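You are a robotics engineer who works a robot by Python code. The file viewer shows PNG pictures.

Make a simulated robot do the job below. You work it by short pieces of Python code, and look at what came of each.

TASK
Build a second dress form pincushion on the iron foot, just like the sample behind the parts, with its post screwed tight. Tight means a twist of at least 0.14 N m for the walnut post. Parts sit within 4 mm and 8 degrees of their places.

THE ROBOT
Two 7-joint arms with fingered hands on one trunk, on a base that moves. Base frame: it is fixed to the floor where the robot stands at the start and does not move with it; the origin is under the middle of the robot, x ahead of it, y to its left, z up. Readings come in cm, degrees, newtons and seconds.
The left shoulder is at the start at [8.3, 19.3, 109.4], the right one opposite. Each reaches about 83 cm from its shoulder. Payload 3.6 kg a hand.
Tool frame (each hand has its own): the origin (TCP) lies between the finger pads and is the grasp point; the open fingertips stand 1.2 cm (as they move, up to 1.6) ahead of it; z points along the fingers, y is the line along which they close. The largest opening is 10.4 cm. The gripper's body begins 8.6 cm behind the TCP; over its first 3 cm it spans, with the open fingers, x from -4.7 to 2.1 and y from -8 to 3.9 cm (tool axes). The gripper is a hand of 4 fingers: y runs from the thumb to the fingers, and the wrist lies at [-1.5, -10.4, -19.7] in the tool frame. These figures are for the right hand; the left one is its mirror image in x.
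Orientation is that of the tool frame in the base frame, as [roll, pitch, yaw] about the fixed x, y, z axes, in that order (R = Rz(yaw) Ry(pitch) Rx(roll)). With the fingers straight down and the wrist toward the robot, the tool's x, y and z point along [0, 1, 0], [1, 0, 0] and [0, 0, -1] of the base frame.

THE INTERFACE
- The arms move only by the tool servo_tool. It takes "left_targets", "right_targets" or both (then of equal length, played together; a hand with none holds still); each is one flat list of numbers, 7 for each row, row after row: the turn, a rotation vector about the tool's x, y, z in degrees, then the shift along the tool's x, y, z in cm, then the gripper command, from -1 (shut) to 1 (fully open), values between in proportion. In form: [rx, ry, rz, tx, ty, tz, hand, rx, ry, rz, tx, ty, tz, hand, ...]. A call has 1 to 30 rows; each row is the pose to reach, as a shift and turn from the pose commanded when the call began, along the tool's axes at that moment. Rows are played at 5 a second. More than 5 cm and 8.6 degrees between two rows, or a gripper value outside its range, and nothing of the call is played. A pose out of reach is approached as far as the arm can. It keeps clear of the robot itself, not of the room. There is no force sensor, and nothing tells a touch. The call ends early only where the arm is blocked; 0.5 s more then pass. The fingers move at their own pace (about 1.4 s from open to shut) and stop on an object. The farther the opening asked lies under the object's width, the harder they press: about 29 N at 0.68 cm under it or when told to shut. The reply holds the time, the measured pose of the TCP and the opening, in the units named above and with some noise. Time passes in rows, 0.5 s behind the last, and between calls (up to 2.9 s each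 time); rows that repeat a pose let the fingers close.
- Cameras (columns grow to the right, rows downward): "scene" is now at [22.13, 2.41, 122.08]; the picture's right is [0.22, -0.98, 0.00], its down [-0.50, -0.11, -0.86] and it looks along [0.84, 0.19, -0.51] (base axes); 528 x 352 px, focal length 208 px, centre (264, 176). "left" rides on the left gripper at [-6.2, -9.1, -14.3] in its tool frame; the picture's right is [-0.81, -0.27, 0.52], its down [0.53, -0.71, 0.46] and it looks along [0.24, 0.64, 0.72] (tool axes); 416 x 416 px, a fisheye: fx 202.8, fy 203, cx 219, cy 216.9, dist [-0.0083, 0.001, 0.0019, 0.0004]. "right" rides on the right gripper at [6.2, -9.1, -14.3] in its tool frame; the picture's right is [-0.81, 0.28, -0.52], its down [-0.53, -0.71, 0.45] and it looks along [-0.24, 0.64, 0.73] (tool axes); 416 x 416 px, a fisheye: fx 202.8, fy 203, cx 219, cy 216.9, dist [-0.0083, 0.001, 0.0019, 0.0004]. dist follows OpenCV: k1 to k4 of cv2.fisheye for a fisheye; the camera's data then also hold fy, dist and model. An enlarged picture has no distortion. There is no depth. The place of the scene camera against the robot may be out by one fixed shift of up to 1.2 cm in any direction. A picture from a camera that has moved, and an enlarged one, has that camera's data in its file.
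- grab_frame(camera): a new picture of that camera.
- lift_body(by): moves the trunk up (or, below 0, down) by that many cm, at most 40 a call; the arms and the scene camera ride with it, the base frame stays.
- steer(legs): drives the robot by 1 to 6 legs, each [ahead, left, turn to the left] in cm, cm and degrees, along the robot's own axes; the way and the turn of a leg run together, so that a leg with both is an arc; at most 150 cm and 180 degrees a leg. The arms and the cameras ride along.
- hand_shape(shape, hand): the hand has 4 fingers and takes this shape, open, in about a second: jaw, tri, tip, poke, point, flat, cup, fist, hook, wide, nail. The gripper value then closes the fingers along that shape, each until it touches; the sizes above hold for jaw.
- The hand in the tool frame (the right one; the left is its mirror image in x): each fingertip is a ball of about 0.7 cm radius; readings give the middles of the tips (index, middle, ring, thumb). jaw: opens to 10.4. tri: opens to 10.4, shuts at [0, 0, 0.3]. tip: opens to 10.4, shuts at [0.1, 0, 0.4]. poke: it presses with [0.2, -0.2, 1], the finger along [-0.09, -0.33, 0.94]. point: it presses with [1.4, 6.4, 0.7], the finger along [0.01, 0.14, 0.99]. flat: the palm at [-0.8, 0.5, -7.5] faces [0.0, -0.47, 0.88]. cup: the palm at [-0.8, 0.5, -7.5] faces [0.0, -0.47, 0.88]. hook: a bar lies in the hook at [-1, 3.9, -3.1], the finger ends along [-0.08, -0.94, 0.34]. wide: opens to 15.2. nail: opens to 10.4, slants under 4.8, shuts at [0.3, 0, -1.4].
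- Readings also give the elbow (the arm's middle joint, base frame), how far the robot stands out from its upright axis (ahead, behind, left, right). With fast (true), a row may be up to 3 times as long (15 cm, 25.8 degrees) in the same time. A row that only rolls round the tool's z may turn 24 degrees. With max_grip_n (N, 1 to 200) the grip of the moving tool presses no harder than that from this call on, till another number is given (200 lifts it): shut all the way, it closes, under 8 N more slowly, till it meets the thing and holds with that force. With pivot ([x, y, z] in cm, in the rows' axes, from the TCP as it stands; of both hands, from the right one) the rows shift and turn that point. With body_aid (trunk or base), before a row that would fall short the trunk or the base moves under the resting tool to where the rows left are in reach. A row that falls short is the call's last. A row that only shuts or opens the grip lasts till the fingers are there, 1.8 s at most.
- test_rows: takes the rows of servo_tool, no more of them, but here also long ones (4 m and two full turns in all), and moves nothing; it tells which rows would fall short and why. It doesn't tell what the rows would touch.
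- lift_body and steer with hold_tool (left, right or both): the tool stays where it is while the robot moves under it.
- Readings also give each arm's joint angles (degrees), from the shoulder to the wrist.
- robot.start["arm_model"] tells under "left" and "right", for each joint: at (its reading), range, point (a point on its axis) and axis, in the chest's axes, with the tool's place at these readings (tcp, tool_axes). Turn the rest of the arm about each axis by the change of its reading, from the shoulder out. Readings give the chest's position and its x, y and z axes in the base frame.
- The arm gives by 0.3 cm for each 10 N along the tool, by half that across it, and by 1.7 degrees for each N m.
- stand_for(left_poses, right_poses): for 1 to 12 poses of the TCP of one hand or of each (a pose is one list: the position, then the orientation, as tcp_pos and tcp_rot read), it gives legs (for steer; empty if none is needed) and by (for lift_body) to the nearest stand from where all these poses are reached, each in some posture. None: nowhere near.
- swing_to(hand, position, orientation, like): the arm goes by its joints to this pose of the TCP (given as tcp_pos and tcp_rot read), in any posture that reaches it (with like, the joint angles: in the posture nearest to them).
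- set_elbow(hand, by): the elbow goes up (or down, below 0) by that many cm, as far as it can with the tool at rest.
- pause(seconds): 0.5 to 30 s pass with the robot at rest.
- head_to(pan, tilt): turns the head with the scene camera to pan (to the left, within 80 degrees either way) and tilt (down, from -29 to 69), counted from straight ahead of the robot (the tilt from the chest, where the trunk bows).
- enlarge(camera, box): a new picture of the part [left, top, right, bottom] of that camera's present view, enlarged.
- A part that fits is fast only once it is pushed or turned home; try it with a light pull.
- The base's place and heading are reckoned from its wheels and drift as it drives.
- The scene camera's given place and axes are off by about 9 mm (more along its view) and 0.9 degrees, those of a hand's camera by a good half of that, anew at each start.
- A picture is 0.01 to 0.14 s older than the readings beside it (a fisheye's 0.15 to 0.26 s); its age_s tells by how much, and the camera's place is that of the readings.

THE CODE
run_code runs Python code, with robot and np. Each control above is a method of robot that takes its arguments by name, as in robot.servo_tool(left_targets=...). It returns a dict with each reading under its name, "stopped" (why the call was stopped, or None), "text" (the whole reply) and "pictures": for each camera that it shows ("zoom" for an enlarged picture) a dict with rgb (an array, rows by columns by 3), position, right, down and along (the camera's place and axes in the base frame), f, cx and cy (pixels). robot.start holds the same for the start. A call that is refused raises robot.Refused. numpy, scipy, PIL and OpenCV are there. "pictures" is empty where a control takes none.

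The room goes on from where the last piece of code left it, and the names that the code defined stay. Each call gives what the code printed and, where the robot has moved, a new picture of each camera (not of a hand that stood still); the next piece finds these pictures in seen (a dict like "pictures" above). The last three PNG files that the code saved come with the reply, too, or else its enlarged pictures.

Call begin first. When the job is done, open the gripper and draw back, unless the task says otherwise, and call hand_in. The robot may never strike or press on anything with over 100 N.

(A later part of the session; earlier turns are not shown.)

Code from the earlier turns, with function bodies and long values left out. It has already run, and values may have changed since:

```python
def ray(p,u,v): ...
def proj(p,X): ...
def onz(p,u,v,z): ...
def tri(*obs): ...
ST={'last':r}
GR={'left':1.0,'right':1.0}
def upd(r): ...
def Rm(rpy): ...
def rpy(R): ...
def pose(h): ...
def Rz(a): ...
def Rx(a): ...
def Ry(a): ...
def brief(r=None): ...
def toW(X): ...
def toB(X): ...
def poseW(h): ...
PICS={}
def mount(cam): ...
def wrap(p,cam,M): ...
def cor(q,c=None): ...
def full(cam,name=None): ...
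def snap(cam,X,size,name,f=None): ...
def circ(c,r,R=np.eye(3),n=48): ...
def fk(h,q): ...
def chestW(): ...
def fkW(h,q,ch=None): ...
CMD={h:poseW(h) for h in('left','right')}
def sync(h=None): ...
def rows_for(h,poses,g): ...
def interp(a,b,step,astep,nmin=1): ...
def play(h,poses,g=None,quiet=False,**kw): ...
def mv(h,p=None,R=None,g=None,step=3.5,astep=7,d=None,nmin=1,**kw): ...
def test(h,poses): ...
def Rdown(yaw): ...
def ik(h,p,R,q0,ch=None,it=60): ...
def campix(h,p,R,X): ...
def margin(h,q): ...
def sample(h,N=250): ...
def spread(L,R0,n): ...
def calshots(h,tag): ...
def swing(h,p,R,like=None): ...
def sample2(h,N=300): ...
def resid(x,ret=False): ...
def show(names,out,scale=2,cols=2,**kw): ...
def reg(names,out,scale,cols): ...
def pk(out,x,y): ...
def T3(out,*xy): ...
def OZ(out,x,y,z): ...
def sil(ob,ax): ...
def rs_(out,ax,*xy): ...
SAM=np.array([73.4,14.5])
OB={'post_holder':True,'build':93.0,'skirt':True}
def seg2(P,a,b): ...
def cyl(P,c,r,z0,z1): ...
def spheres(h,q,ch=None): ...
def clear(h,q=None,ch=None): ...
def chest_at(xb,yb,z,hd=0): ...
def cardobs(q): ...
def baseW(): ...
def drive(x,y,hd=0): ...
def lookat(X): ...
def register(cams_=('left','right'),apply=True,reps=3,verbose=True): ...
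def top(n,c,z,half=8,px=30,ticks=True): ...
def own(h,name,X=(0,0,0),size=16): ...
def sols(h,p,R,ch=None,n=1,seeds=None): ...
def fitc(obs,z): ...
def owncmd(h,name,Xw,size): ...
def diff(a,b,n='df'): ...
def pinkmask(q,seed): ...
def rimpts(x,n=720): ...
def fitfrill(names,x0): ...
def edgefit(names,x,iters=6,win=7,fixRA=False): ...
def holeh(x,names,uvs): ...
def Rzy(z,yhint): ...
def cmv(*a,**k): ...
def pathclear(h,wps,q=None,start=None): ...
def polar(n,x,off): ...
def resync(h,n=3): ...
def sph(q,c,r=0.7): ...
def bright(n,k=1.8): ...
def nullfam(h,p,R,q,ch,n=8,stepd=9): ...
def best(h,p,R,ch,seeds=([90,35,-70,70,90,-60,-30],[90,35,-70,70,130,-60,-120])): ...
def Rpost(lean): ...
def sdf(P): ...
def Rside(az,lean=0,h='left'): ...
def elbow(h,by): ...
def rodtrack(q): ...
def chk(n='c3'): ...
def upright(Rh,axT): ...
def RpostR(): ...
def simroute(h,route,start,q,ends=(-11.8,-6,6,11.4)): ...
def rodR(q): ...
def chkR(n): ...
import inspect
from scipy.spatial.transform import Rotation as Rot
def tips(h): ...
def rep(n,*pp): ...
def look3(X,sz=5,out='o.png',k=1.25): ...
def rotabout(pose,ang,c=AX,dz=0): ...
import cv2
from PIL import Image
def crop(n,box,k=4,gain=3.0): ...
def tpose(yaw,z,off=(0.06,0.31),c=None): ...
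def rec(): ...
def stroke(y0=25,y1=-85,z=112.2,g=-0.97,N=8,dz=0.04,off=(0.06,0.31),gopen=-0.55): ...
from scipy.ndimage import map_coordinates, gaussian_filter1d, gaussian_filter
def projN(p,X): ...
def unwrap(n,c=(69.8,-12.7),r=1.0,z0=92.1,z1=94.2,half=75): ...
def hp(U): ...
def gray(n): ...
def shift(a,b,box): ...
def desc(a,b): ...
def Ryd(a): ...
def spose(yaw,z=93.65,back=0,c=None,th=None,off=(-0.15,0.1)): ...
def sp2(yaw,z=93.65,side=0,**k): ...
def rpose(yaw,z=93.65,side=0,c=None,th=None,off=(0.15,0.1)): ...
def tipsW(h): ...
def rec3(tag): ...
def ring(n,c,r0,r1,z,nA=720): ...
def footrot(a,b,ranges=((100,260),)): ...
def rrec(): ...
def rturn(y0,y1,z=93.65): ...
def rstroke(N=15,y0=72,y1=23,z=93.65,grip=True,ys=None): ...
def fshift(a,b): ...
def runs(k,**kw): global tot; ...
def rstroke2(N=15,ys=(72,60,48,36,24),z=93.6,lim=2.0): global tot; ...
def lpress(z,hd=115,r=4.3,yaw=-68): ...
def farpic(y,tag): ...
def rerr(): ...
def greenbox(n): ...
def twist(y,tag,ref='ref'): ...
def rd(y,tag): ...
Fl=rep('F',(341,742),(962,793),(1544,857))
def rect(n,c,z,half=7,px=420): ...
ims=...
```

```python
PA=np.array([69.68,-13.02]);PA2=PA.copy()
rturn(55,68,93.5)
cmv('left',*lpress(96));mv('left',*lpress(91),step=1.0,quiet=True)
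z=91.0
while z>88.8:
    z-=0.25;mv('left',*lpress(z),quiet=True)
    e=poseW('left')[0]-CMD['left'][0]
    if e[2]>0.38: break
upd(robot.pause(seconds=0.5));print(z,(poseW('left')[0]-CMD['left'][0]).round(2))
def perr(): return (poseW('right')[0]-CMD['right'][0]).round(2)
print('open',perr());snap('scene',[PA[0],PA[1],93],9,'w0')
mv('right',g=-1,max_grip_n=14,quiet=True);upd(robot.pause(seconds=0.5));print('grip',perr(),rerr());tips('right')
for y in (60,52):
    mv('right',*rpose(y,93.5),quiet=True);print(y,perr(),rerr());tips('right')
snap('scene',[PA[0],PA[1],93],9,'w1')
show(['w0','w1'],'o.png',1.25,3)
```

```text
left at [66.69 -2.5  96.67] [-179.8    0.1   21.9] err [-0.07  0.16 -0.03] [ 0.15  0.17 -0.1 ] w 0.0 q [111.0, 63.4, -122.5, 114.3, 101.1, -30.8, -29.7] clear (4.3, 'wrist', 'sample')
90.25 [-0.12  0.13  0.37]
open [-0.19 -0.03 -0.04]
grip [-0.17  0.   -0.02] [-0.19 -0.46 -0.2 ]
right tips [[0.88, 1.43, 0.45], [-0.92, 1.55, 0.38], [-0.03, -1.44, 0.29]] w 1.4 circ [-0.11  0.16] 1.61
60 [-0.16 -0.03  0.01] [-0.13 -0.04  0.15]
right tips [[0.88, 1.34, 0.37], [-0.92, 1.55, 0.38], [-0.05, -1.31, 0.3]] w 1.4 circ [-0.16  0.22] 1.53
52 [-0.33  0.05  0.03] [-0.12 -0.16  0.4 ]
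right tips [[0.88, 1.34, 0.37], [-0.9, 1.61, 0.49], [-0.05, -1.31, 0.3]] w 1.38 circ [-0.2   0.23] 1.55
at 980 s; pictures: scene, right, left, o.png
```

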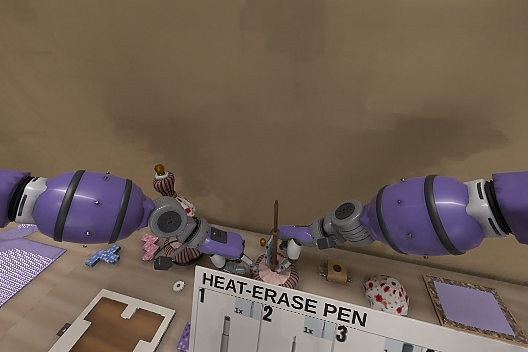

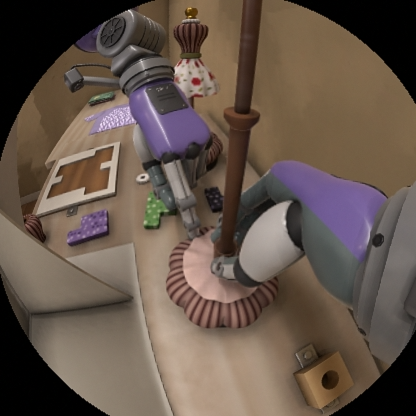

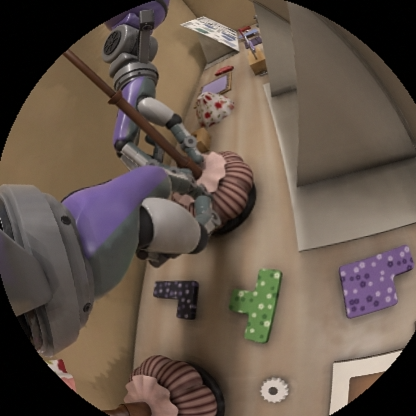

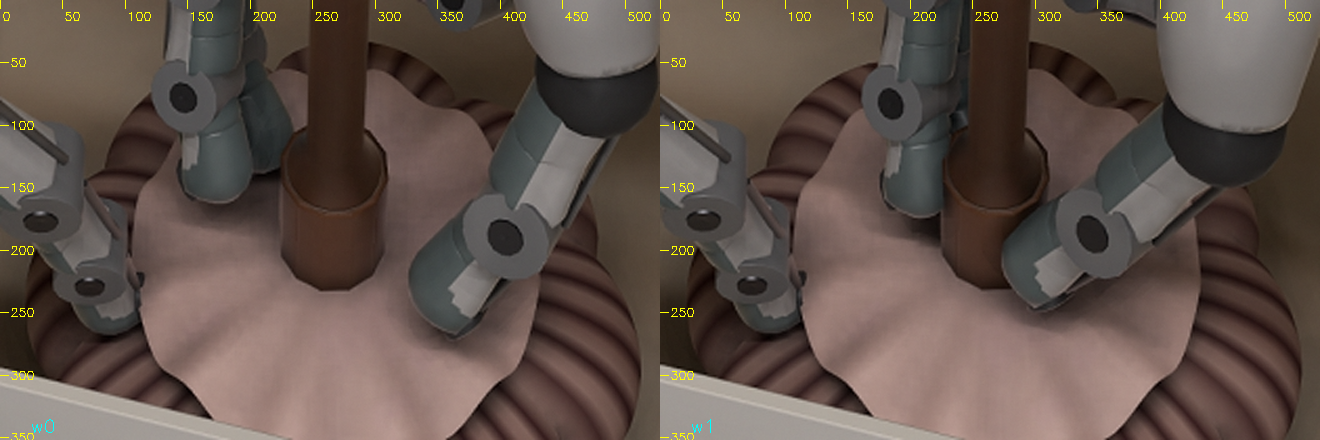

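```python
def fullz(tag,X,h=35):
    full('right','tmpf');u,v=proj(PICS['tmpf'],X);b=[max(0,int(u-h)),max(0,int(v-h)),max(0,int(u-h))+2*h,max(0,int(v-h))+2*h];return b
def zp(b,tag):
    robot.grab_frame(camera='right');PICS[tag]=robot.enlarge(camera='right',box=b)['pictures']['zoom']
for y in (45,38):
    mv('right',*rpose(y,93.5),quiet=True);print(y,perr(),rerr());tips('right')
    t=ST['last']['right_fingertips']
    if t[0][1]<0.8 or t[3][0]<-0.4: break
upd(robot.pause(seconds=0.5));print(perr(),rerr())
bf=fullz('f',[50,105,86.]);bn=fullz('n',[66,0.5,86.]);bs=fullz('s',[73.4,14.5,110.])
for b,t in ((bf,'f'),(bn,'n'),(bs,'s')): zp(b,'L'+t)
snap('scene',[PA[0],PA[1],93],9,'w1')
mv('right',g=-0.38,nmin=3,quiet=True);upd(robot.pause(seconds=0.5));print('rel',perr(),rerr())
for b,t in ((bf,'f'),(bn,'n'),(bs,'s')): zp(b,'U'+t)
snap('scene',[PA[0],PA[1],93],9,'w2')
Image.fromarray(np.vstack([np.hstack([PICS[a+t]['rgb'] for t in 'fns']) for a in 'LU'])).save('c.png')
show(['w0','w1','w2'],'o.png',1.25,3)
```

```text
45 [-0.39  0.12 -0.02] [ 0.11 -0.25  0.35]
right tips [[0.88, 1.34, 0.37], [-0.9, 1.61, 0.49], [-0.23, -1.21, 0.24]] w 1.39 circ [-0.19  0.29] 1.5
38 [-0.39  0.17  0.01] [-0.07 -0.39  0.75]
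right tips [[0.93, 1.21, 0.28], [-0.87, 1.66, 0.56], [-0.23, -1.21, 0.24]] w 1.33 circ [-0.26  0.29] 1.5
[-0.4   0.27 -0.03] [-0.13 -0.32  0.7 ]
rel [-0.12 -0.18 -0.14] [-0.24 -0.19  0.2 ]
at 984 s; pictures: scene, right, c.png, o.png
```

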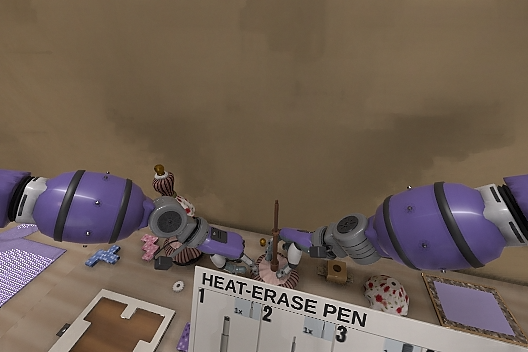

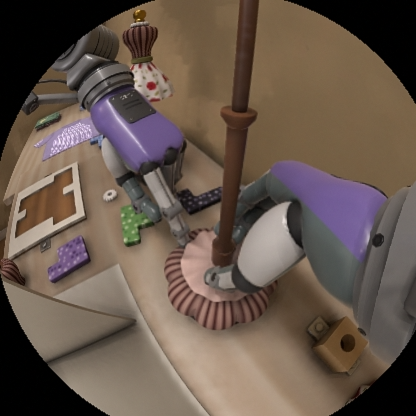

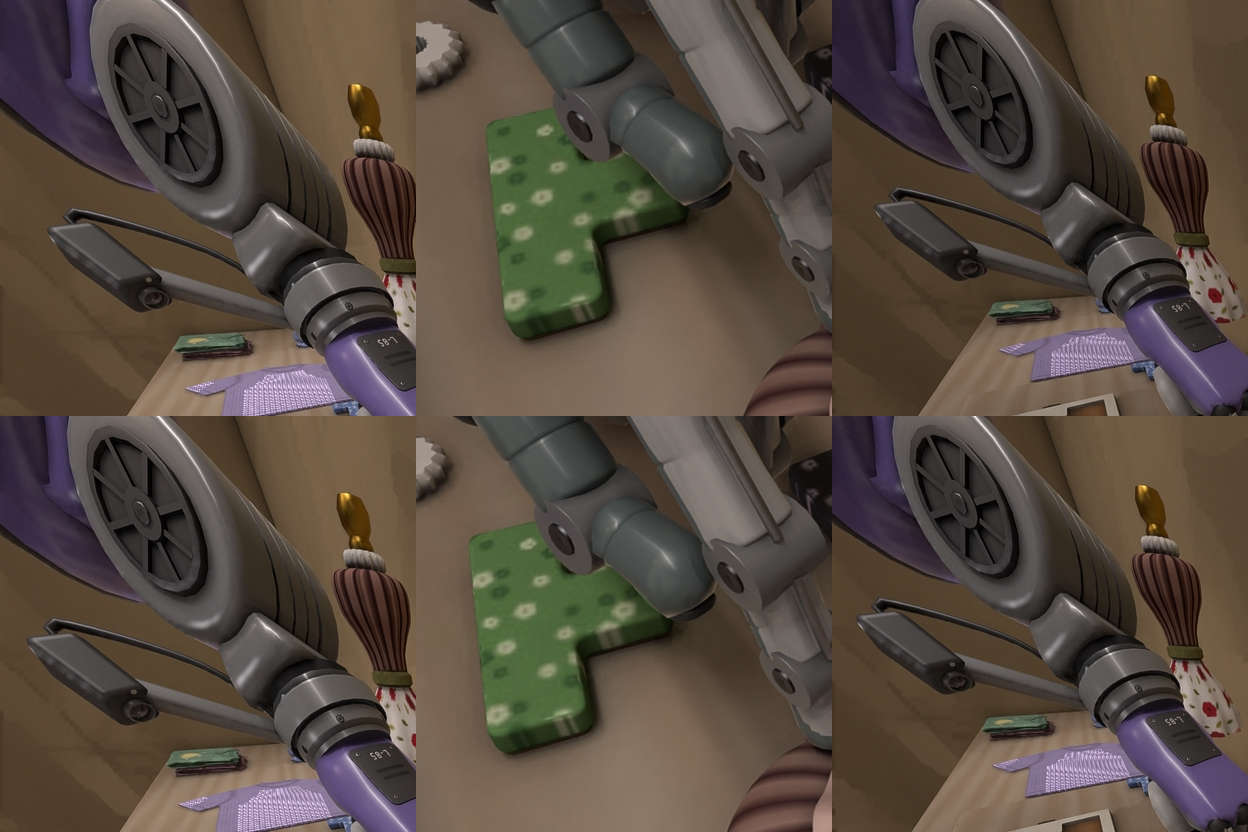

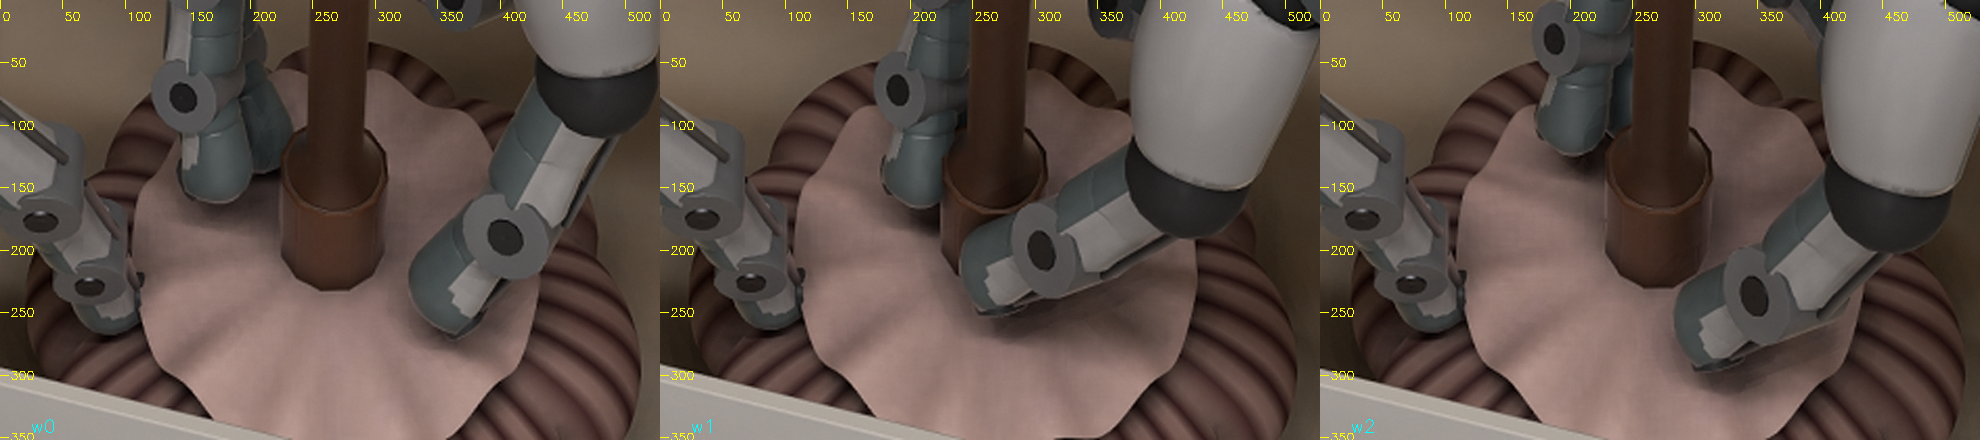

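```python
def shift2(a,b,box,m=26):
    A=gaussian_filter(gray(a),0.8);B=gaussian_filter(gray(b),0.8)
    A=A-gaussian_filter(A,6);B=B-gaussian_filter(B,6);B=np.pad(B,m)
    x0,y0,x1,y1=box;t=A[y0:y1,x0:x1]
    r=cv2.matchTemplate(B[y0:y1+2*m,x0:x1+2*m].astype(np.float32),t.astype(np.float32),cv2.TM_CCOEFF_NORMED)
    j,i=np.unravel_index(r.argmax(),r.shape);f=lambda l,c,rr:0.5*(l-rr)/(l-2*c+rr)
    return np.array([i+f(*r[j,i-1:i+2])-m,j+f(*r[j-1:j+2,i])-m]),float(r.max())
def ray(p,u,v):
    d=np.array(p['along'])+(u-p['cx'])/p['f']*np.array(p['right'])+(v-p['cy'])/p['f']*np.array(p['down']);return d/np.linalg.norm(d)
LM=[('f',(175,332,250,362),('z',87.5)),('f',(188,375,250,405),('z',85.4)),('f',(340,80,395,165),('d',43.0)),('s',(345,228,405,300),('d',43.5)),('n',(72,150,150,230),('z',86.3)),('n',(85,260,190,340),('z',86.0)),('n',(22,20,55,90),('z',85.8))]
cam=np.array(PICS['Lf']['position']);Am=[];bm=[]
for t,box,(k,val) in LM:
    s,q=shift2('L'+t,'U'+t,box);p=PICS['L'+t];u,v=(box[0]+box[2])/2,(box[1]+box[3])/2
    d0=ray(p,u,v);d1=ray(p,u+s[0],v+s[1]);D=(val-cam[2])/d0[2] if k=='z' else val
    print(t,s.round(2),round(q,2),round(D,1))
    Pm=np.eye(3)-np.outer(d0,d0);Sk=np.array([[0,-d0[2],d0[1]],[d0[2],0,-d0[0]],[-d0[1],d0[0],0]])
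    Am.append(np.hstack([Sk,-Pm/D]));bm.append(d1-d0)
x,*_=np.linalg.lstsq(np.vstack(Am),np.concatenate(bm),rcond=None)
print('rot deg (raw)',np.degrees(x[:3]).round(3),'cam shift',x[3:].round(3),'res deg',np.degrees(np.abs(np.vstack(Am)@x-np.concatenate(bm)).max()).round(3))
tcp=np.array(ST['last']['right_tcp_pos']);dt=x[3:]+np.cross(x[:3],tcp-cam);print('tcp shift raw',dt.round(3))
```

```text
f [-6.11 -0.81] 0.95 111.4
f [-6.22 -0.27] 0.94 86.7
f [-10.1   -5.65] 0.96 43.0
s [-6.33 -2.53] 0.96 43.5
n [-17.15  -2.2 ] 0.99 32.0
n [-16.47  -2.06] 0.98 29.7
n [-17.23  -2.12] 0.99 37.9
rot deg (raw) [-0.44  0.15 -0.48] cam shift [0.37 0.07 0.06] res deg 0.066
tcp shift raw [ 0.41 -0.06 -0.01]
at 984 s; pictures: none, as the robot has not moved
```

```python
def le():
    p,R=poseW('left');Rc=CMD['left'][1]
    return (Rc.T@(p-CMD['left'][0])).round(2),np.degrees(Rot.from_matrix(Rc.T@R).as_rotvec()).round(2),ST['last']['left_joint angles']
print('pressed',le(),ST['last']['left_fingertips'][0])
for dz in (0.25,0.25,0.5):
    mv('left',d=[0,0,dz],quiet=True);upd(robot.pause(seconds=0.5));print(le())
print(robot.start['text'][:3000])
```

```text
pressed (array([-0.11, -0.07, -0.37]), array([-0.7,  0. , -0.1]), [103.6, 60.1, -124.1, 109.3, 100.6, -23.0, -33.6]) [-1.46, 6.21, 0.06]
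(array([-0.09, -0.23, -0.12]), array([-0., -0.,  0.]), [104.0, 60.0, -124.3, 109.4, 100.2, -23.7, -33.1])
(array([ 0.02, -0.18, -0.08]), array([ 0.3, -0.2,  0.1]), [104.4, 60.2, -124.3, 109.7, 99.8, -24.0, -32.5])
(array([ 0.12, -0.11, -0.18]), array([ 0.2, -0.2,  0.1]), [104.9, 60.5, -124.1, 110.1, 99.9, -24.6, -32.2])
time: 0.0
left_tcp_pos: [44.49, 21.97, 118.3]
left_tcp_rot: [180.0, 0.0, 90.0]
left_gripper_width: 10.36
left_shape: jaw
left_fingertips: [[-0.7, 5.83, 0.31], [1.11, 5.92, 0.44], [2.78, 6.09, -0.03], [0.0, -5.9, 0.22]]
left_joint angles: [28.6, 131.4, 40.6, 111.4, 115.7, -72.0, 45.2]
left_elbow: [12.52, 41.58, 131.27]
right_tcp_pos: [54.55, -23.98, 110.08]
right_tcp_rot: [179.9, 0.0, 90.0]
right_gripper_width: 10.34
right_shape: jaw
right_fingertips: [[0.74, 5.84, 0.26], [-1.11, 5.95, 0.37], [-2.83, 5.85, 0.04], [0.0, -5.87, 0.15]]
right_joint angles: [119.3, 49.1, -44.0, 103.4, -112.7, 107.3, -139.7]
right_elbow: [30.36, -41.4, 109.9]
trunk travel left (down, up): [-32.5, 21.1]
robot x, y, heading: [-0.2, -0.07, 0.1]
stands out: [62.2, 27.9, 49.3, 49.4]
chest position: [6.62, 0.07, 110.53]
chest axes: [[0.8388, 0.0, -0.5444], [0.0, 1.0, 0.0], [0.5444, 0.0, 0.8388]]
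head pan, tilt: [12.5, 31.0]
at 987 s; pictures: scene, left
```

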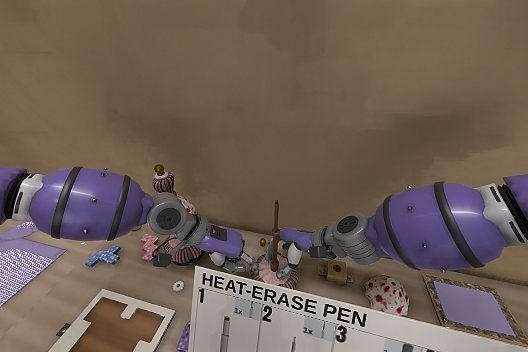

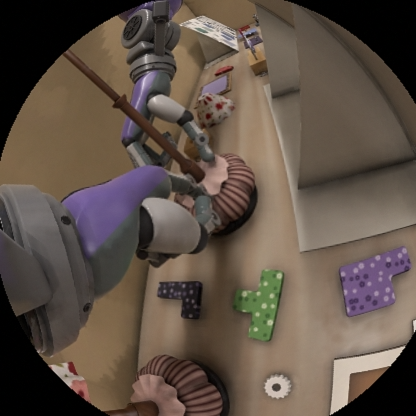

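```python
cmv('left',CMD['left'][0]+[-1,2.5,9],Rdown(-55))
upd(robot.pause(seconds=0.5))
snap('scene',[PA[0],PA[1],91],14,'w0');snap('left',[PA[0],PA[1],89],16,'x0')
mv('right',*rpose(38,93.55),quiet=True)
mv('right',g=-1,max_grip_n=15,quiet=True);tips('right')
play('right',[rpose(38,94.2),rpose(38,94.8)],quiet=True);tips('right');print(perr())
snap('left',[PA[0],PA[1],89],16,'x1')
play('right',[rpose(43,94.8),rpose(48,94.8),rpose(53,94.8),rpose(58.5,94.8),rpose(58.5,94.4),rpose(58.5,94.0),rpose(58.5,93.7),rpose(58.5,93.55)],quiet=True);tips('right');print(perr())
mv('right',g=-0.35,nmin=3,quiet=True);upd(robot.pause(seconds=1.0))
snap('scene',[PA[0],PA[1],91],14,'w1');snap('left',[PA[0],PA[1],89],16,'x2')
show(['w0','w1','r0s','x0','x1','x2'],'o.png',1.25,3)
```

```text
left at [ 65.65   0.07 101.2 ] [180.   -0.2  34.7] err [-0.11  0.23  0.25] [ 0.11 -0.16 -0.3 ] w 9.61 q [115.3, 73.8, -118.8, 123.5, 87.8, -36.6, -8.2] clear (6.6, 'cam', 'card')
right tips [[0.97, 1.38, 0.42], [-0.91, 1.58, 0.44], [0.05, -1.29, 0.23]] w 1.43 circ [-0.1   0.26] 1.55
right tips [[0.86, 1.27, 0.33], [-0.75, 1.61, 0.39], [-0.13, -1.23, 0.26]] w 1.37 circ [-0.2   0.24] 1.47
[-0.12 -0.17 -0.19]
right tips [[0.86, 1.27, 0.33], [-0.75, 1.61, 0.39], [0.07, -1.34, 0.29]] w 1.36 circ [-0.21  0.17] 1.54
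[-0.16 -0.12 -0.06]
at 996 s; pictures: scene, right, left, o.png
```

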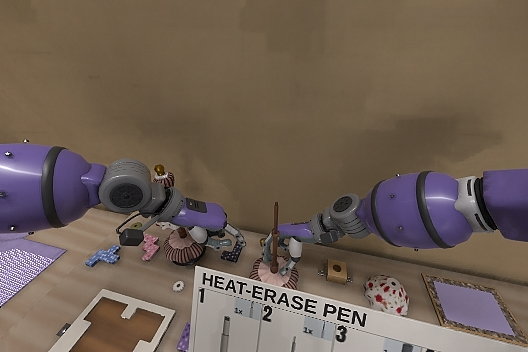

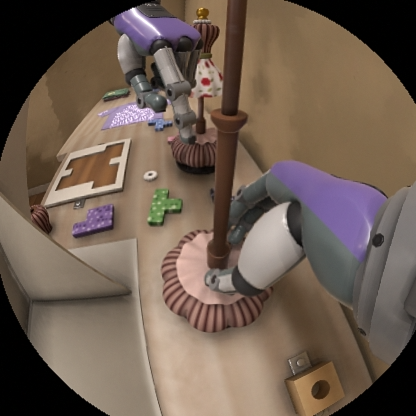

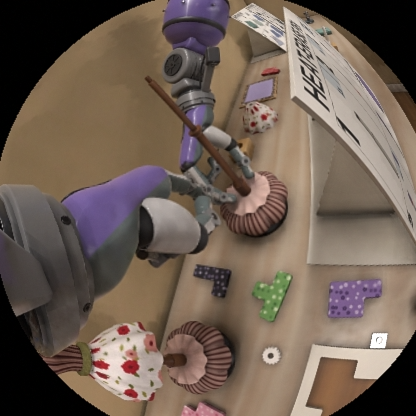

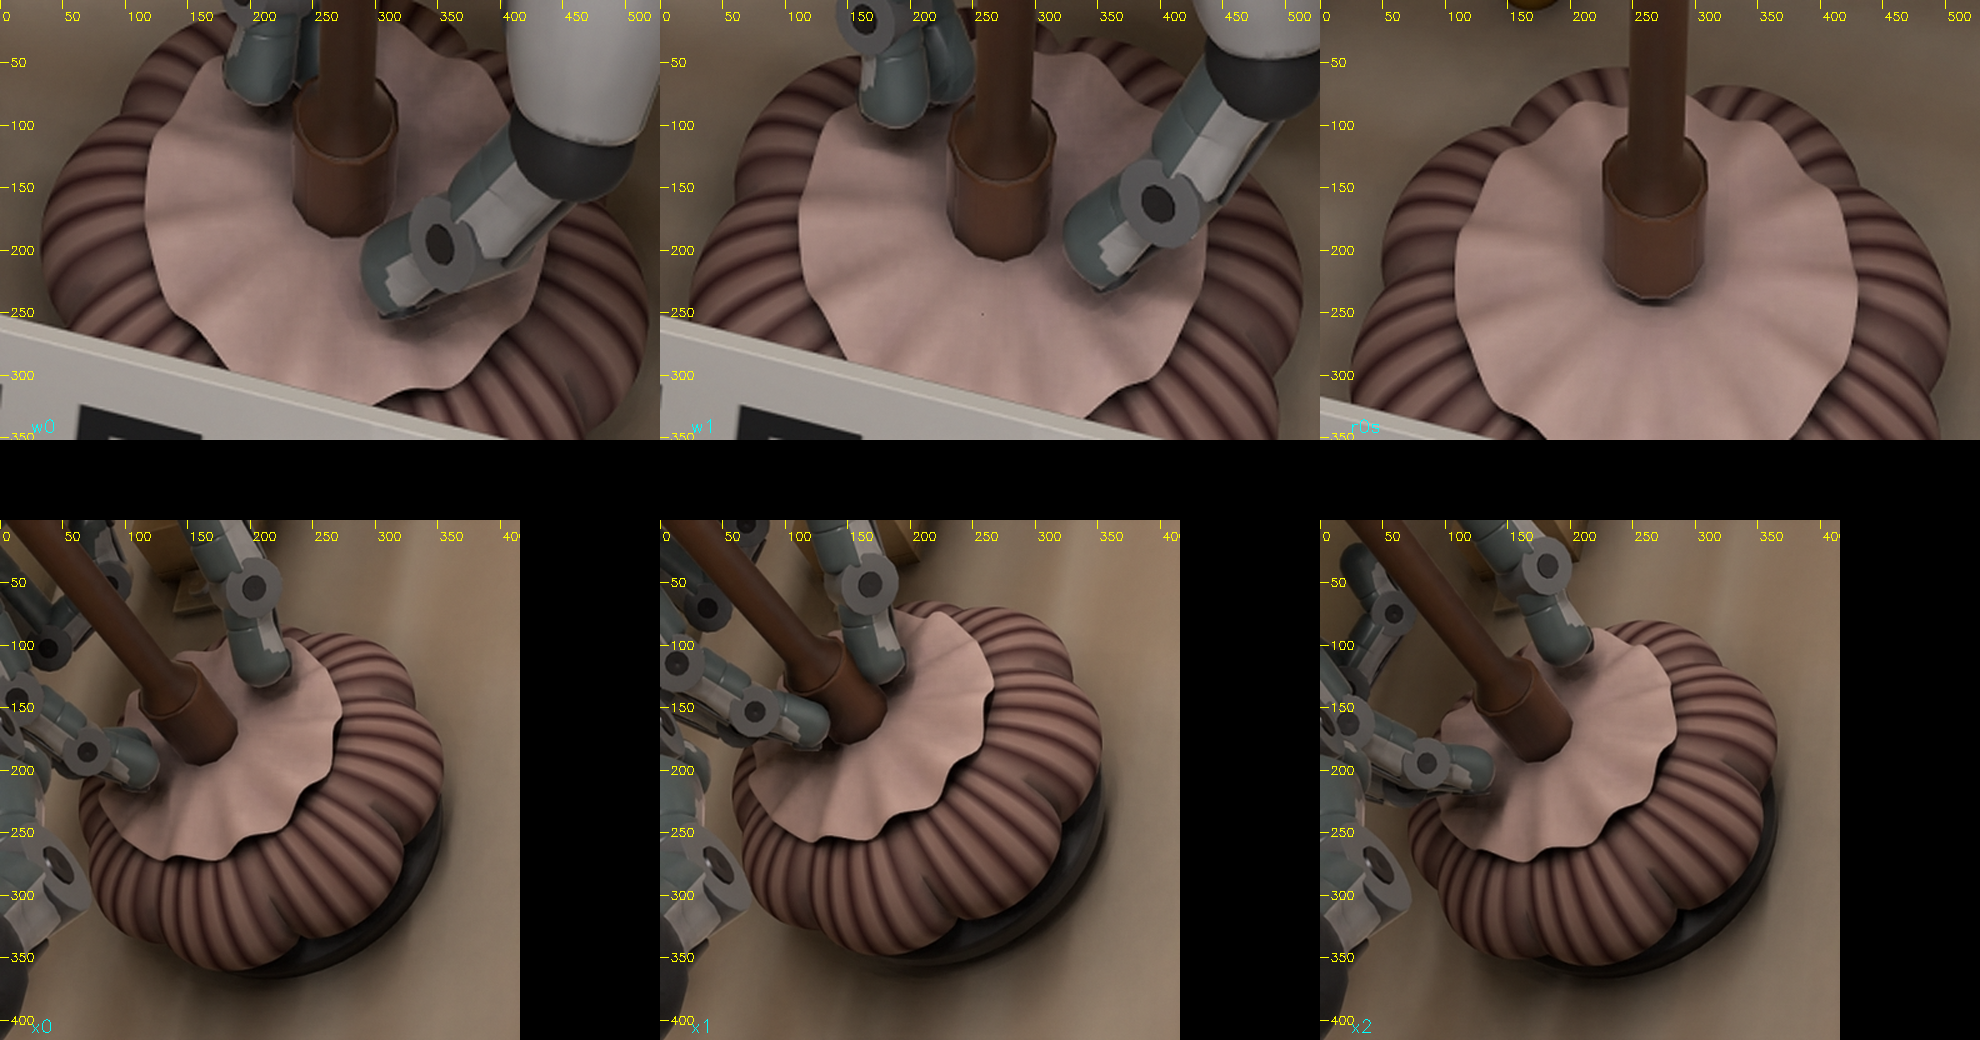

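```python
snap('scene',[69.4,-13.1,105.8],6,'d');snap('left',[69.4,-13.1,105.8],6,'e');snap('right',[69.4,-13.1,105.8],6,'f')
ims=[rect('x0',(69.68,-13.02),89.6,7,500),rect('x2',(69.3,-13.05),89.6,7,500),rect('k0',(69.8,-12.7),89.6,7,500)]
ims2=[rect('w0',(69.68,-13.02),94.35,1.6,500),rect('w1',(69.3,-13.05),94.35,1.6,500),rect('k32s',(69.93,-12.9),94.35,1.6,500)]
Image.fromarray(np.clip(np.vstack([np.hstack(ims)*1.5,np.hstack(ims2)*2.2]),0,255).astype(np.uint8)).save('c.png')
show(['d','e','f'],'o.png',1.25,3)
```

```text
at 996 s; pictures: c.png, o.png
```

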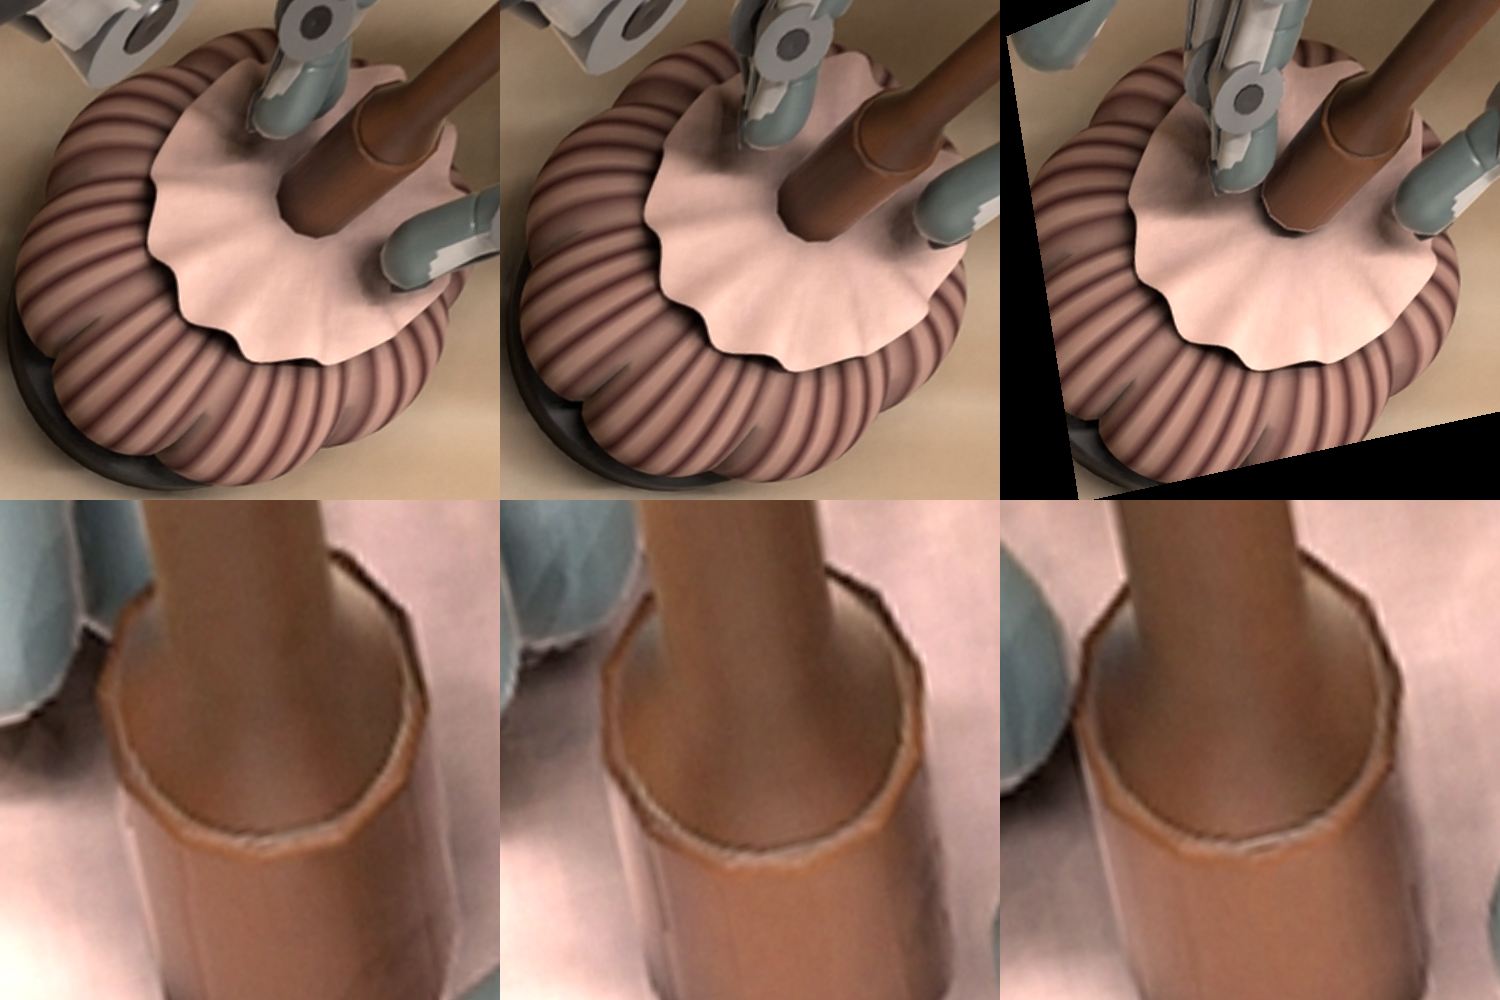

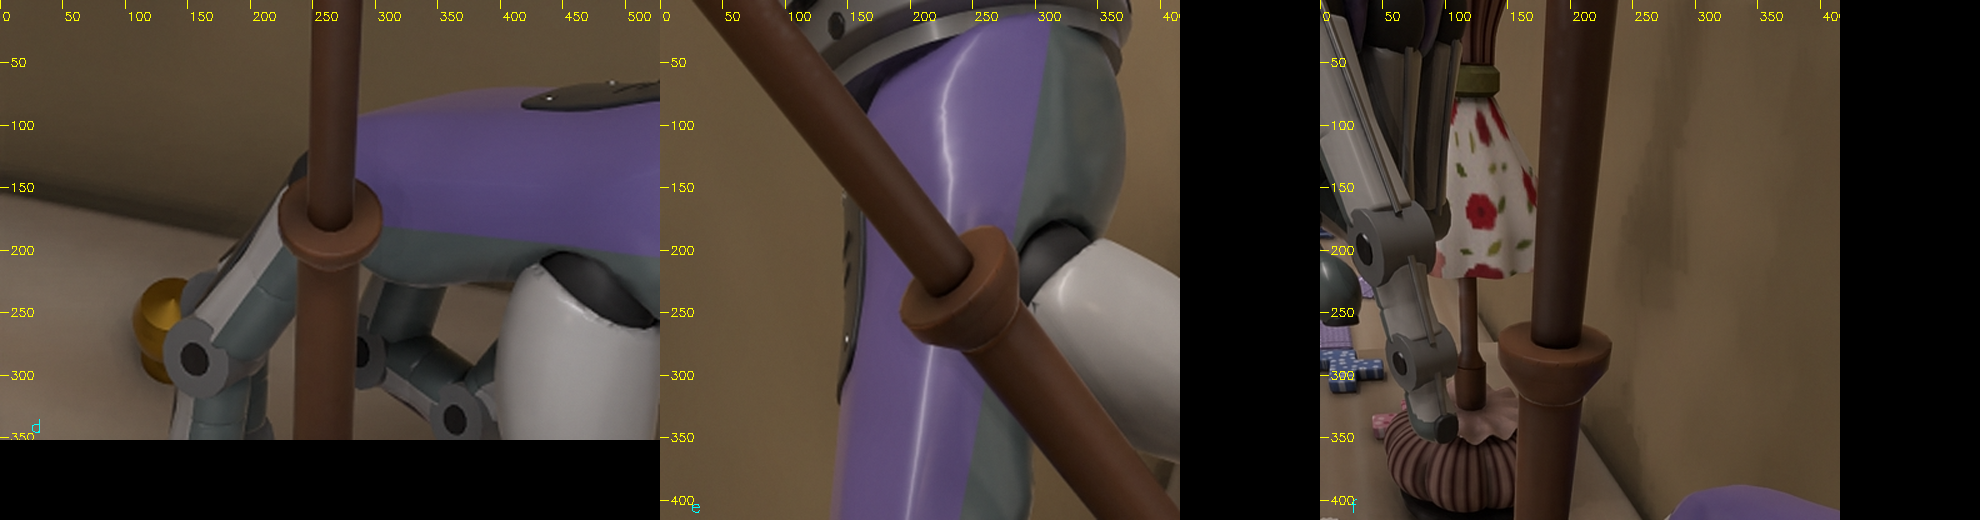

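```python
Fl=rep('F',(330,217),(957,281),(1555,345))
PA=Fl[:2].copy()
cmv('right',*rpose(55,94.5,1.0),step=0.8);cmv('right',*rpose(48,97,4),step=1.5);cmv('right',*rpose(35,105,10),step=2.5)
OB['build']=93.0
SKT=np.array([72.7,-41.3])
TH=27
def kpose(yaw,z,c=None,side=0,off=(-0.3,0.0)):
    return rpose(yaw,z,side,c=SKT if c is None else c,off=off)
cmv('right',*kpose(35,103))
upd(robot.hand_shape(shape='jaw',hand='right'));GR['right']=1
cmv('right',*kpose(35,97))
upd(robot.pause(seconds=0.5))
snap('right',[72.7,-41.3,88.5],16,'a');snap('scene',[72.7,-41.3,89],16,'b');snap('left',[72.7,-41.3,89],16,'c')
snap('left',[73.4,14.5,103],14,'d');snap('scene',[73.4,14.5,103],14,'e')
show(['a','b','c','d','e'],'o.png',1.25,3,curves=None) if False else show(['a','b','c','d','e'],'o.png',1.25,3)
```

```text
Traceback (most recent call last):
  File "code178", line 1, in <module>
    Fl=rep('F',(330,217),(957,281),(1555,345))
  File "code128", line 2, in rep
    X,e=T3('o.png',*pp);print(n,X,e);return X
        ~~^^^^^^^^^^^^^
  File "code19", line 12, in T3
    def T3(out,*xy): return tri(*[pk(out,*a) for a in xy])
                            ~~~^^^^^^^^^^^^^^^^^^^^^^^^^^^
  File "code3", line 28, in tri
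    for o,d in R:
        ^^^
ValueError: too many values to unpack (expected 2)
at 996 s; pictures: none, as the robot has not moved
```

```python
import types,dis
mine={'ray','shift','gray','ring','rect','crop','rec','rep','tips','desc','hp','unwrap','twist','le','rd','zp','runs','stroke','T','M','c','S','B','X','w','z','y','x','k','n','cam','start','base','tip','fl','st','sb','g','t','e','b','a','TH','AX','FAR','BOX','LM','YS','SK','SX','PA','BR','BIAS','ob','rows','ims','names','tot','stop','tcp','dt','p','R','Tp','Hh','f','ax','dR','pl','s','q','d','i','H','A','D','Pm','Sk','val','box','u','v','P0','PT','KN','SN','RL','STUD','Fl','So','Sh','Am','bm','idx','lab','yw','ya','pc','Rc','pn','tgt'}
def gl(co):
    s={i.argval for i in dis.get_instructions(co) if i.opname=='LOAD_GLOBAL'}
    for c_ in co.co_consts:
        if isinstance(c_,types.CodeType): s|=gl(c_)
    return s
for nm,fn in list(globals().items()):
    if isinstance(fn,types.FunctionType) and fn.__code__.co_filename.startswith('code') and int(fn.__code__.co_filename[4:])<108:
        hit=gl(fn.__code__)&mine
        if hit: print(nm,fn.__code__.co_filename,hit)
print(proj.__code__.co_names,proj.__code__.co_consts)
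print({k:v for k,v in PICS['tmpf'].items() if k!='rgb'})
```

```text
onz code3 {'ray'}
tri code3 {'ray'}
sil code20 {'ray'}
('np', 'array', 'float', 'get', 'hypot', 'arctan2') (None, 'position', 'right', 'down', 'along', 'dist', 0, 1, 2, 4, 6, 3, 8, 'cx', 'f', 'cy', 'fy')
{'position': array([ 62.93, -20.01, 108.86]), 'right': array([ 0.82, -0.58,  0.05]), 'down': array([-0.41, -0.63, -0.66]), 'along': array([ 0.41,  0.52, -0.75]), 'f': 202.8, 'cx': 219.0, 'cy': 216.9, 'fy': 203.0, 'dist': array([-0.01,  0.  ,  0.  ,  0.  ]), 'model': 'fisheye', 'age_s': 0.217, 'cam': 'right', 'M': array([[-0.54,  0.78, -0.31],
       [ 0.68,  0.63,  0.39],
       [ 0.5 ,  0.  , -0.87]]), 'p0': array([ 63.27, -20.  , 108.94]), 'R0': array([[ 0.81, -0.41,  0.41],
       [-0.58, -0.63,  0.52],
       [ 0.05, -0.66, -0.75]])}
at 996 s; pictures: none, as the robot has not moved
```

```python
def ray(p,u,v):
    if p.get('dist') is not None and len(p.get('dist')):
        x_=(u-p['cx'])/p['f'];y_=(v-p['cy'])/p.get('fy',p['f']);td=np.hypot(x_,y_);k_=p['dist'];th=td
        for _ in range(10): th=td/(1+k_[0]*th**2+k_[1]*th**4+k_[2]*th**6+k_[3]*th**8)
        s_=np.sin(th)/max(td,1e-9);l=np.array([x_*s_,y_*s_,np.cos(th)])
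    else: l=np.array([(u-p['cx'])/p['f'],(v-p['cy'])/p['f'],1.0])
    d_=l[0]*np.array(p['right'])+l[1]*np.array(p['down'])+l[2]*np.array(p['along'])
    return np.array(p['position'],float),d_/np.linalg.norm(d_)
for nm in ('tmpf','e'):
    o_,d_=ray(PICS[nm],100,120);print(proj(PICS[nm],o_+30*d_))
Fl=rep('F',(330,217),(957,281),(1555,345))
assert np.linalg.norm(Fl-[69.4,-13.05,105.7])<0.6
PA=Fl[:2].copy()
cmv('right',*rpose(55,94.5,1.0),step=0.8);cmv('right',*rpose(48,97,4),step=1.5);cmv('right',*rpose(35,105,10),step=2.5)
OB['build']=93.0
SKT=np.array([72.7,-41.3])
TH=27
def kpose(yaw,z,c=None,side=0,off=(-0.3,0.0)):
    return rpose(yaw,z,side,c=SKT if c is None else c,off=off)
cmv('right',*kpose(35,103))
upd(robot.hand_shape(shape='jaw',hand='right'));GR['right']=1
cmv('right',*kpose(35,97))
upd(robot.pause(seconds=0.5))
snap('right',[72.7,-41.3,88.5],16,'a');snap('scene',[72.7,-41.3,89],16,'b');snap('left',[72.7,-41.3,89],16,'c')
snap('left',[73.4,14.5,103],14,'d');snap('scene',[73.4,14.5,103],14,'e')
show(['a','b','c','d','e'],'o.png',1.25,3)
```

```text
[ 99.98 119.99]
[ 99.95 119.93]
F [ 69.29 -13.22 105.66] [0.19 0.08 0.13]
right at [ 70.16 -14.02  94.42] [179.9 -29.8 145.4] err [-0.01 -0.06 -0.08] [-0.04 -0.21  0.35] w 3.61 q [109.2, 18.0, -134.0, 85.0, -4.8, 20.7, 130.5] clear (5.9, 'hand', 'build')
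right at [ 72.28 -16.05  97.06] [179.8 -29.9 138.1] err [-0.03  0.02  0.06] [ 0.06 -0.19 -0.  ] w 3.61 q [114.0, 21.5, -135.8, 88.5, -2.6, 17.7, 133.9] clear (4.8, 'hand', 'wall')
right at [ 75.01 -21.62 104.94] [179.9 -30.1 125. ] err [-0.02 -0.02 -0.06] [ 0.13 -0.01 -0.05] w 3.61 q [130.0, 28.7, -143.4, 98.0, 2.2, 14.6, 141.9] clear (2.7, 'hand', 'wall')
right at [ 72.61 -41.19 102.93] [-179.7  -27.   124.8] err [ 0.08 -0.14 -0.07] [-0.15  0.22 -0.07] w 3.62 q [128.7, 58.4, -143.0, 95.7, -24.7, 32.8, 142.3] clear (5.3, 'hand', 'wall')
right at [ 72.59 -41.19  96.94] [-179.7  -27.   124.8] err [ 0.07 -0.14 -0.06] [-0.15  0.22 -0.07] w 9.82 q [113.1, 59.8, -131.1, 92.1, -30.4, 30.8, 141.0] clear (5.6, 'hand', 'wall')
at 1005 s; pictures: scene, right, o.png
```

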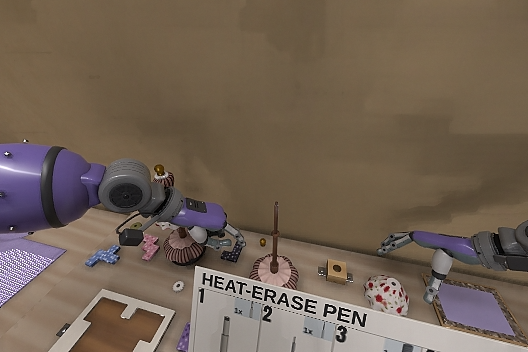

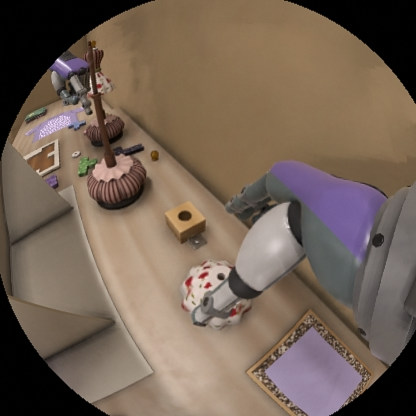

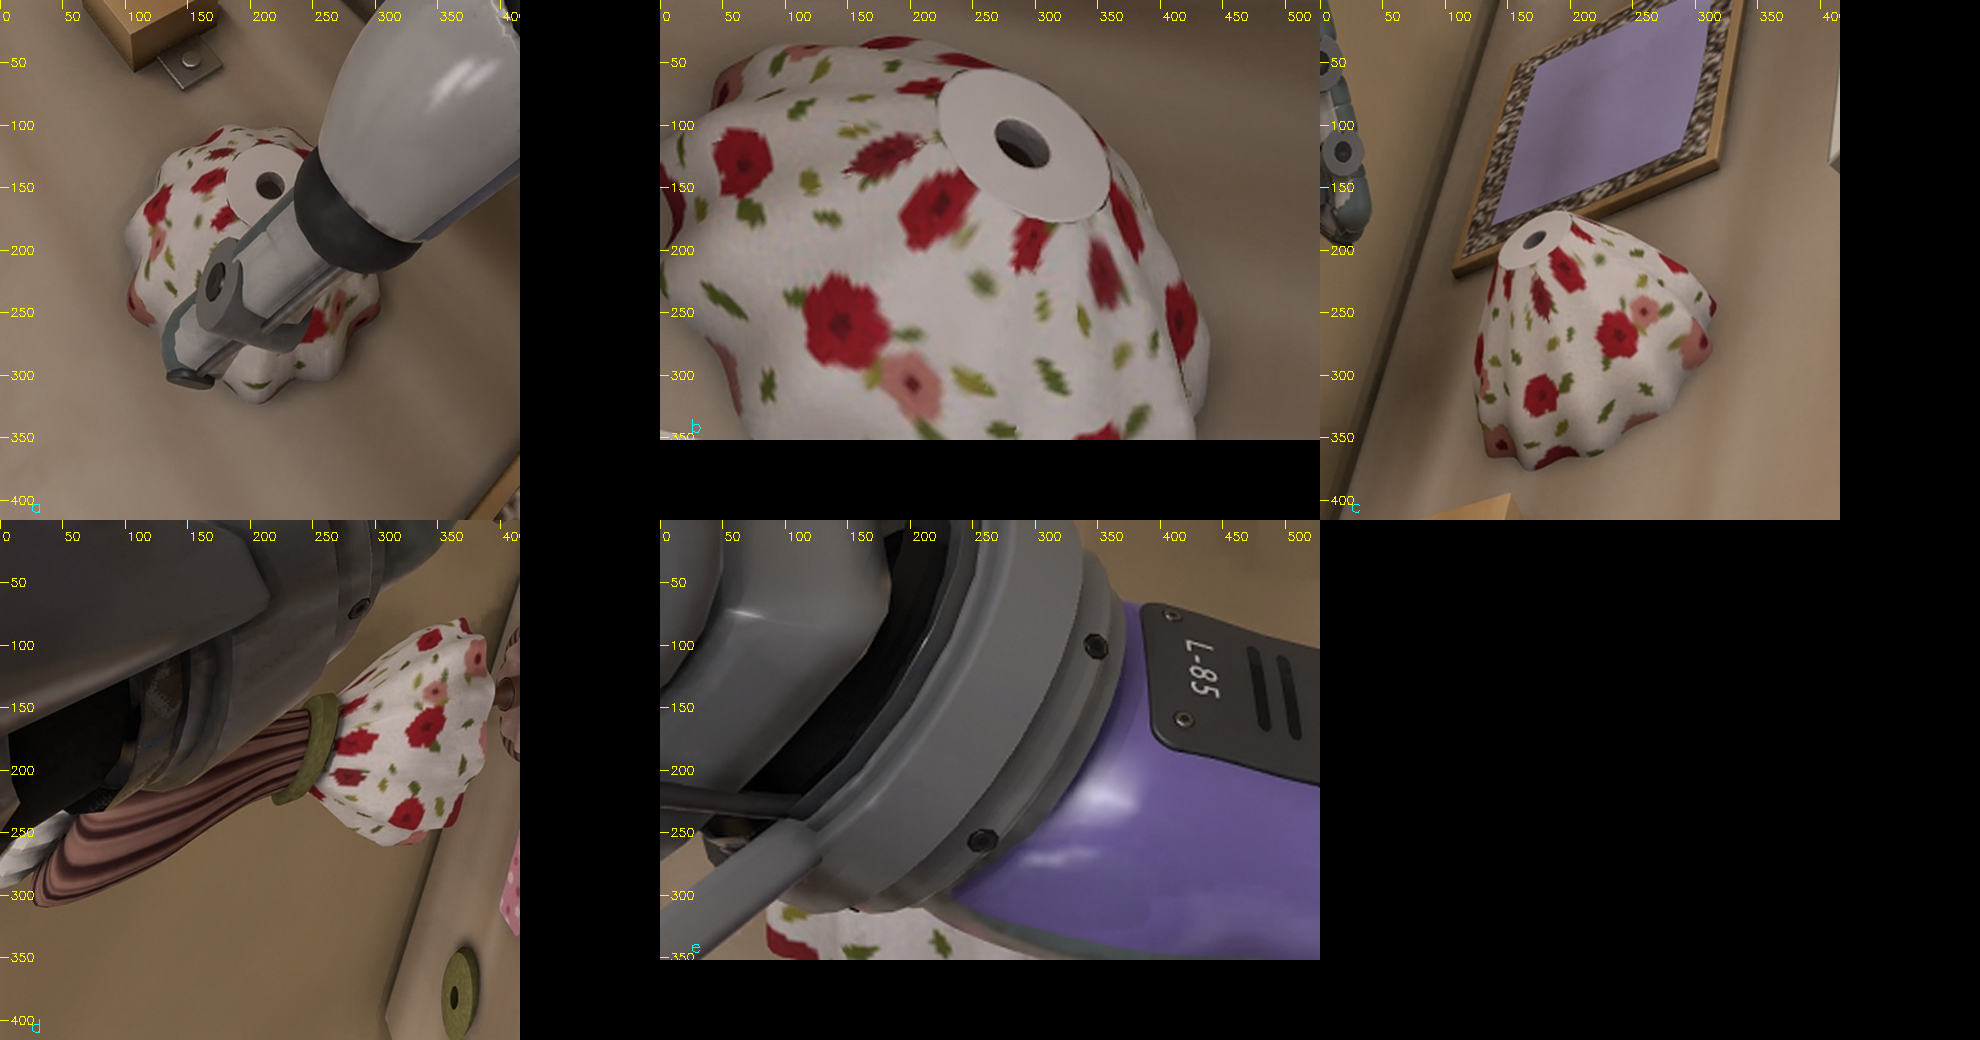

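```python
Hs=rep('hole',(270,186),(1022,143),(1534,239))
PZ=np.array([0,1,2,3,4,5,6.25]);PR=np.array([1.45,2.25,2.95,3.55,4.05,4.5,4.9])
def oncone(pick,c,ztop):
    p_,u_,v_=pk('o.png',*pick);o_,d_=ray(p_,u_,v_)
    for t_ in np.arange(5,90,0.02):
        Q=o_+t_*d_;h=ztop-Q[2]
        if 0<=h<=6.25 and np.hypot(*(Q[:2]-c))<=np.interp(h,PZ,PR): return round(np.degrees(np.arctan2(Q[1]-c[1],Q[0]-c[0])),1),round(h,2)
print('loose big red',oncone((846,320),Hs[:2],Hs[2]),oncone((1617,334),Hs[:2],Hs[2]),'pink',oncone((912,385),Hs[:2],Hs[2]),oncone((1644,312),Hs[:2],Hs[2]))
print('other red',oncone((743,163),Hs[:2],Hs[2]),oncone((1541,396),Hs[:2],Hs[2]),oncone((1180,320),Hs[:2],Hs[2]))
print('sample big red',oncone((428,727),np.array(SAM[:2]),106.6),'pink',oncone((435,692),np.array(SAM[:2]),106.6),'other',oncone((408,817),np.array(SAM[:2]),106.6),oncone((430,640),np.array(SAM[:2]),106.6))
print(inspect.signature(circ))
A_=np.linspace(0,2*np.pi,61)
cv=[np.stack([Hs[0]+r_*np.cos(A_),Hs[1]+r_*np.sin(A_),Hs[2]-h+0*A_],1) for h,r_ in zip(PZ,PR)]
show(['a','b','c'],'o2.png',1.25,3,curves=cv)
```

```text
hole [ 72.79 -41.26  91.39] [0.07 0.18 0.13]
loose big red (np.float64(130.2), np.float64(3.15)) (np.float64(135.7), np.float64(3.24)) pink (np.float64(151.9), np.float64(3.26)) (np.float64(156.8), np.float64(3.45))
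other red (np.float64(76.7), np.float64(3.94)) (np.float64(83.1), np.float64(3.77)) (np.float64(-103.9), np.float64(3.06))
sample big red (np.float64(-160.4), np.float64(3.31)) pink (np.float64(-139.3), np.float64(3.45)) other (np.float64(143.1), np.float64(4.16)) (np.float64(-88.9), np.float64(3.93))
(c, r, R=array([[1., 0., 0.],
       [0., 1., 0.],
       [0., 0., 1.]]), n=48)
at 1005 s; pictures: o2.png
```

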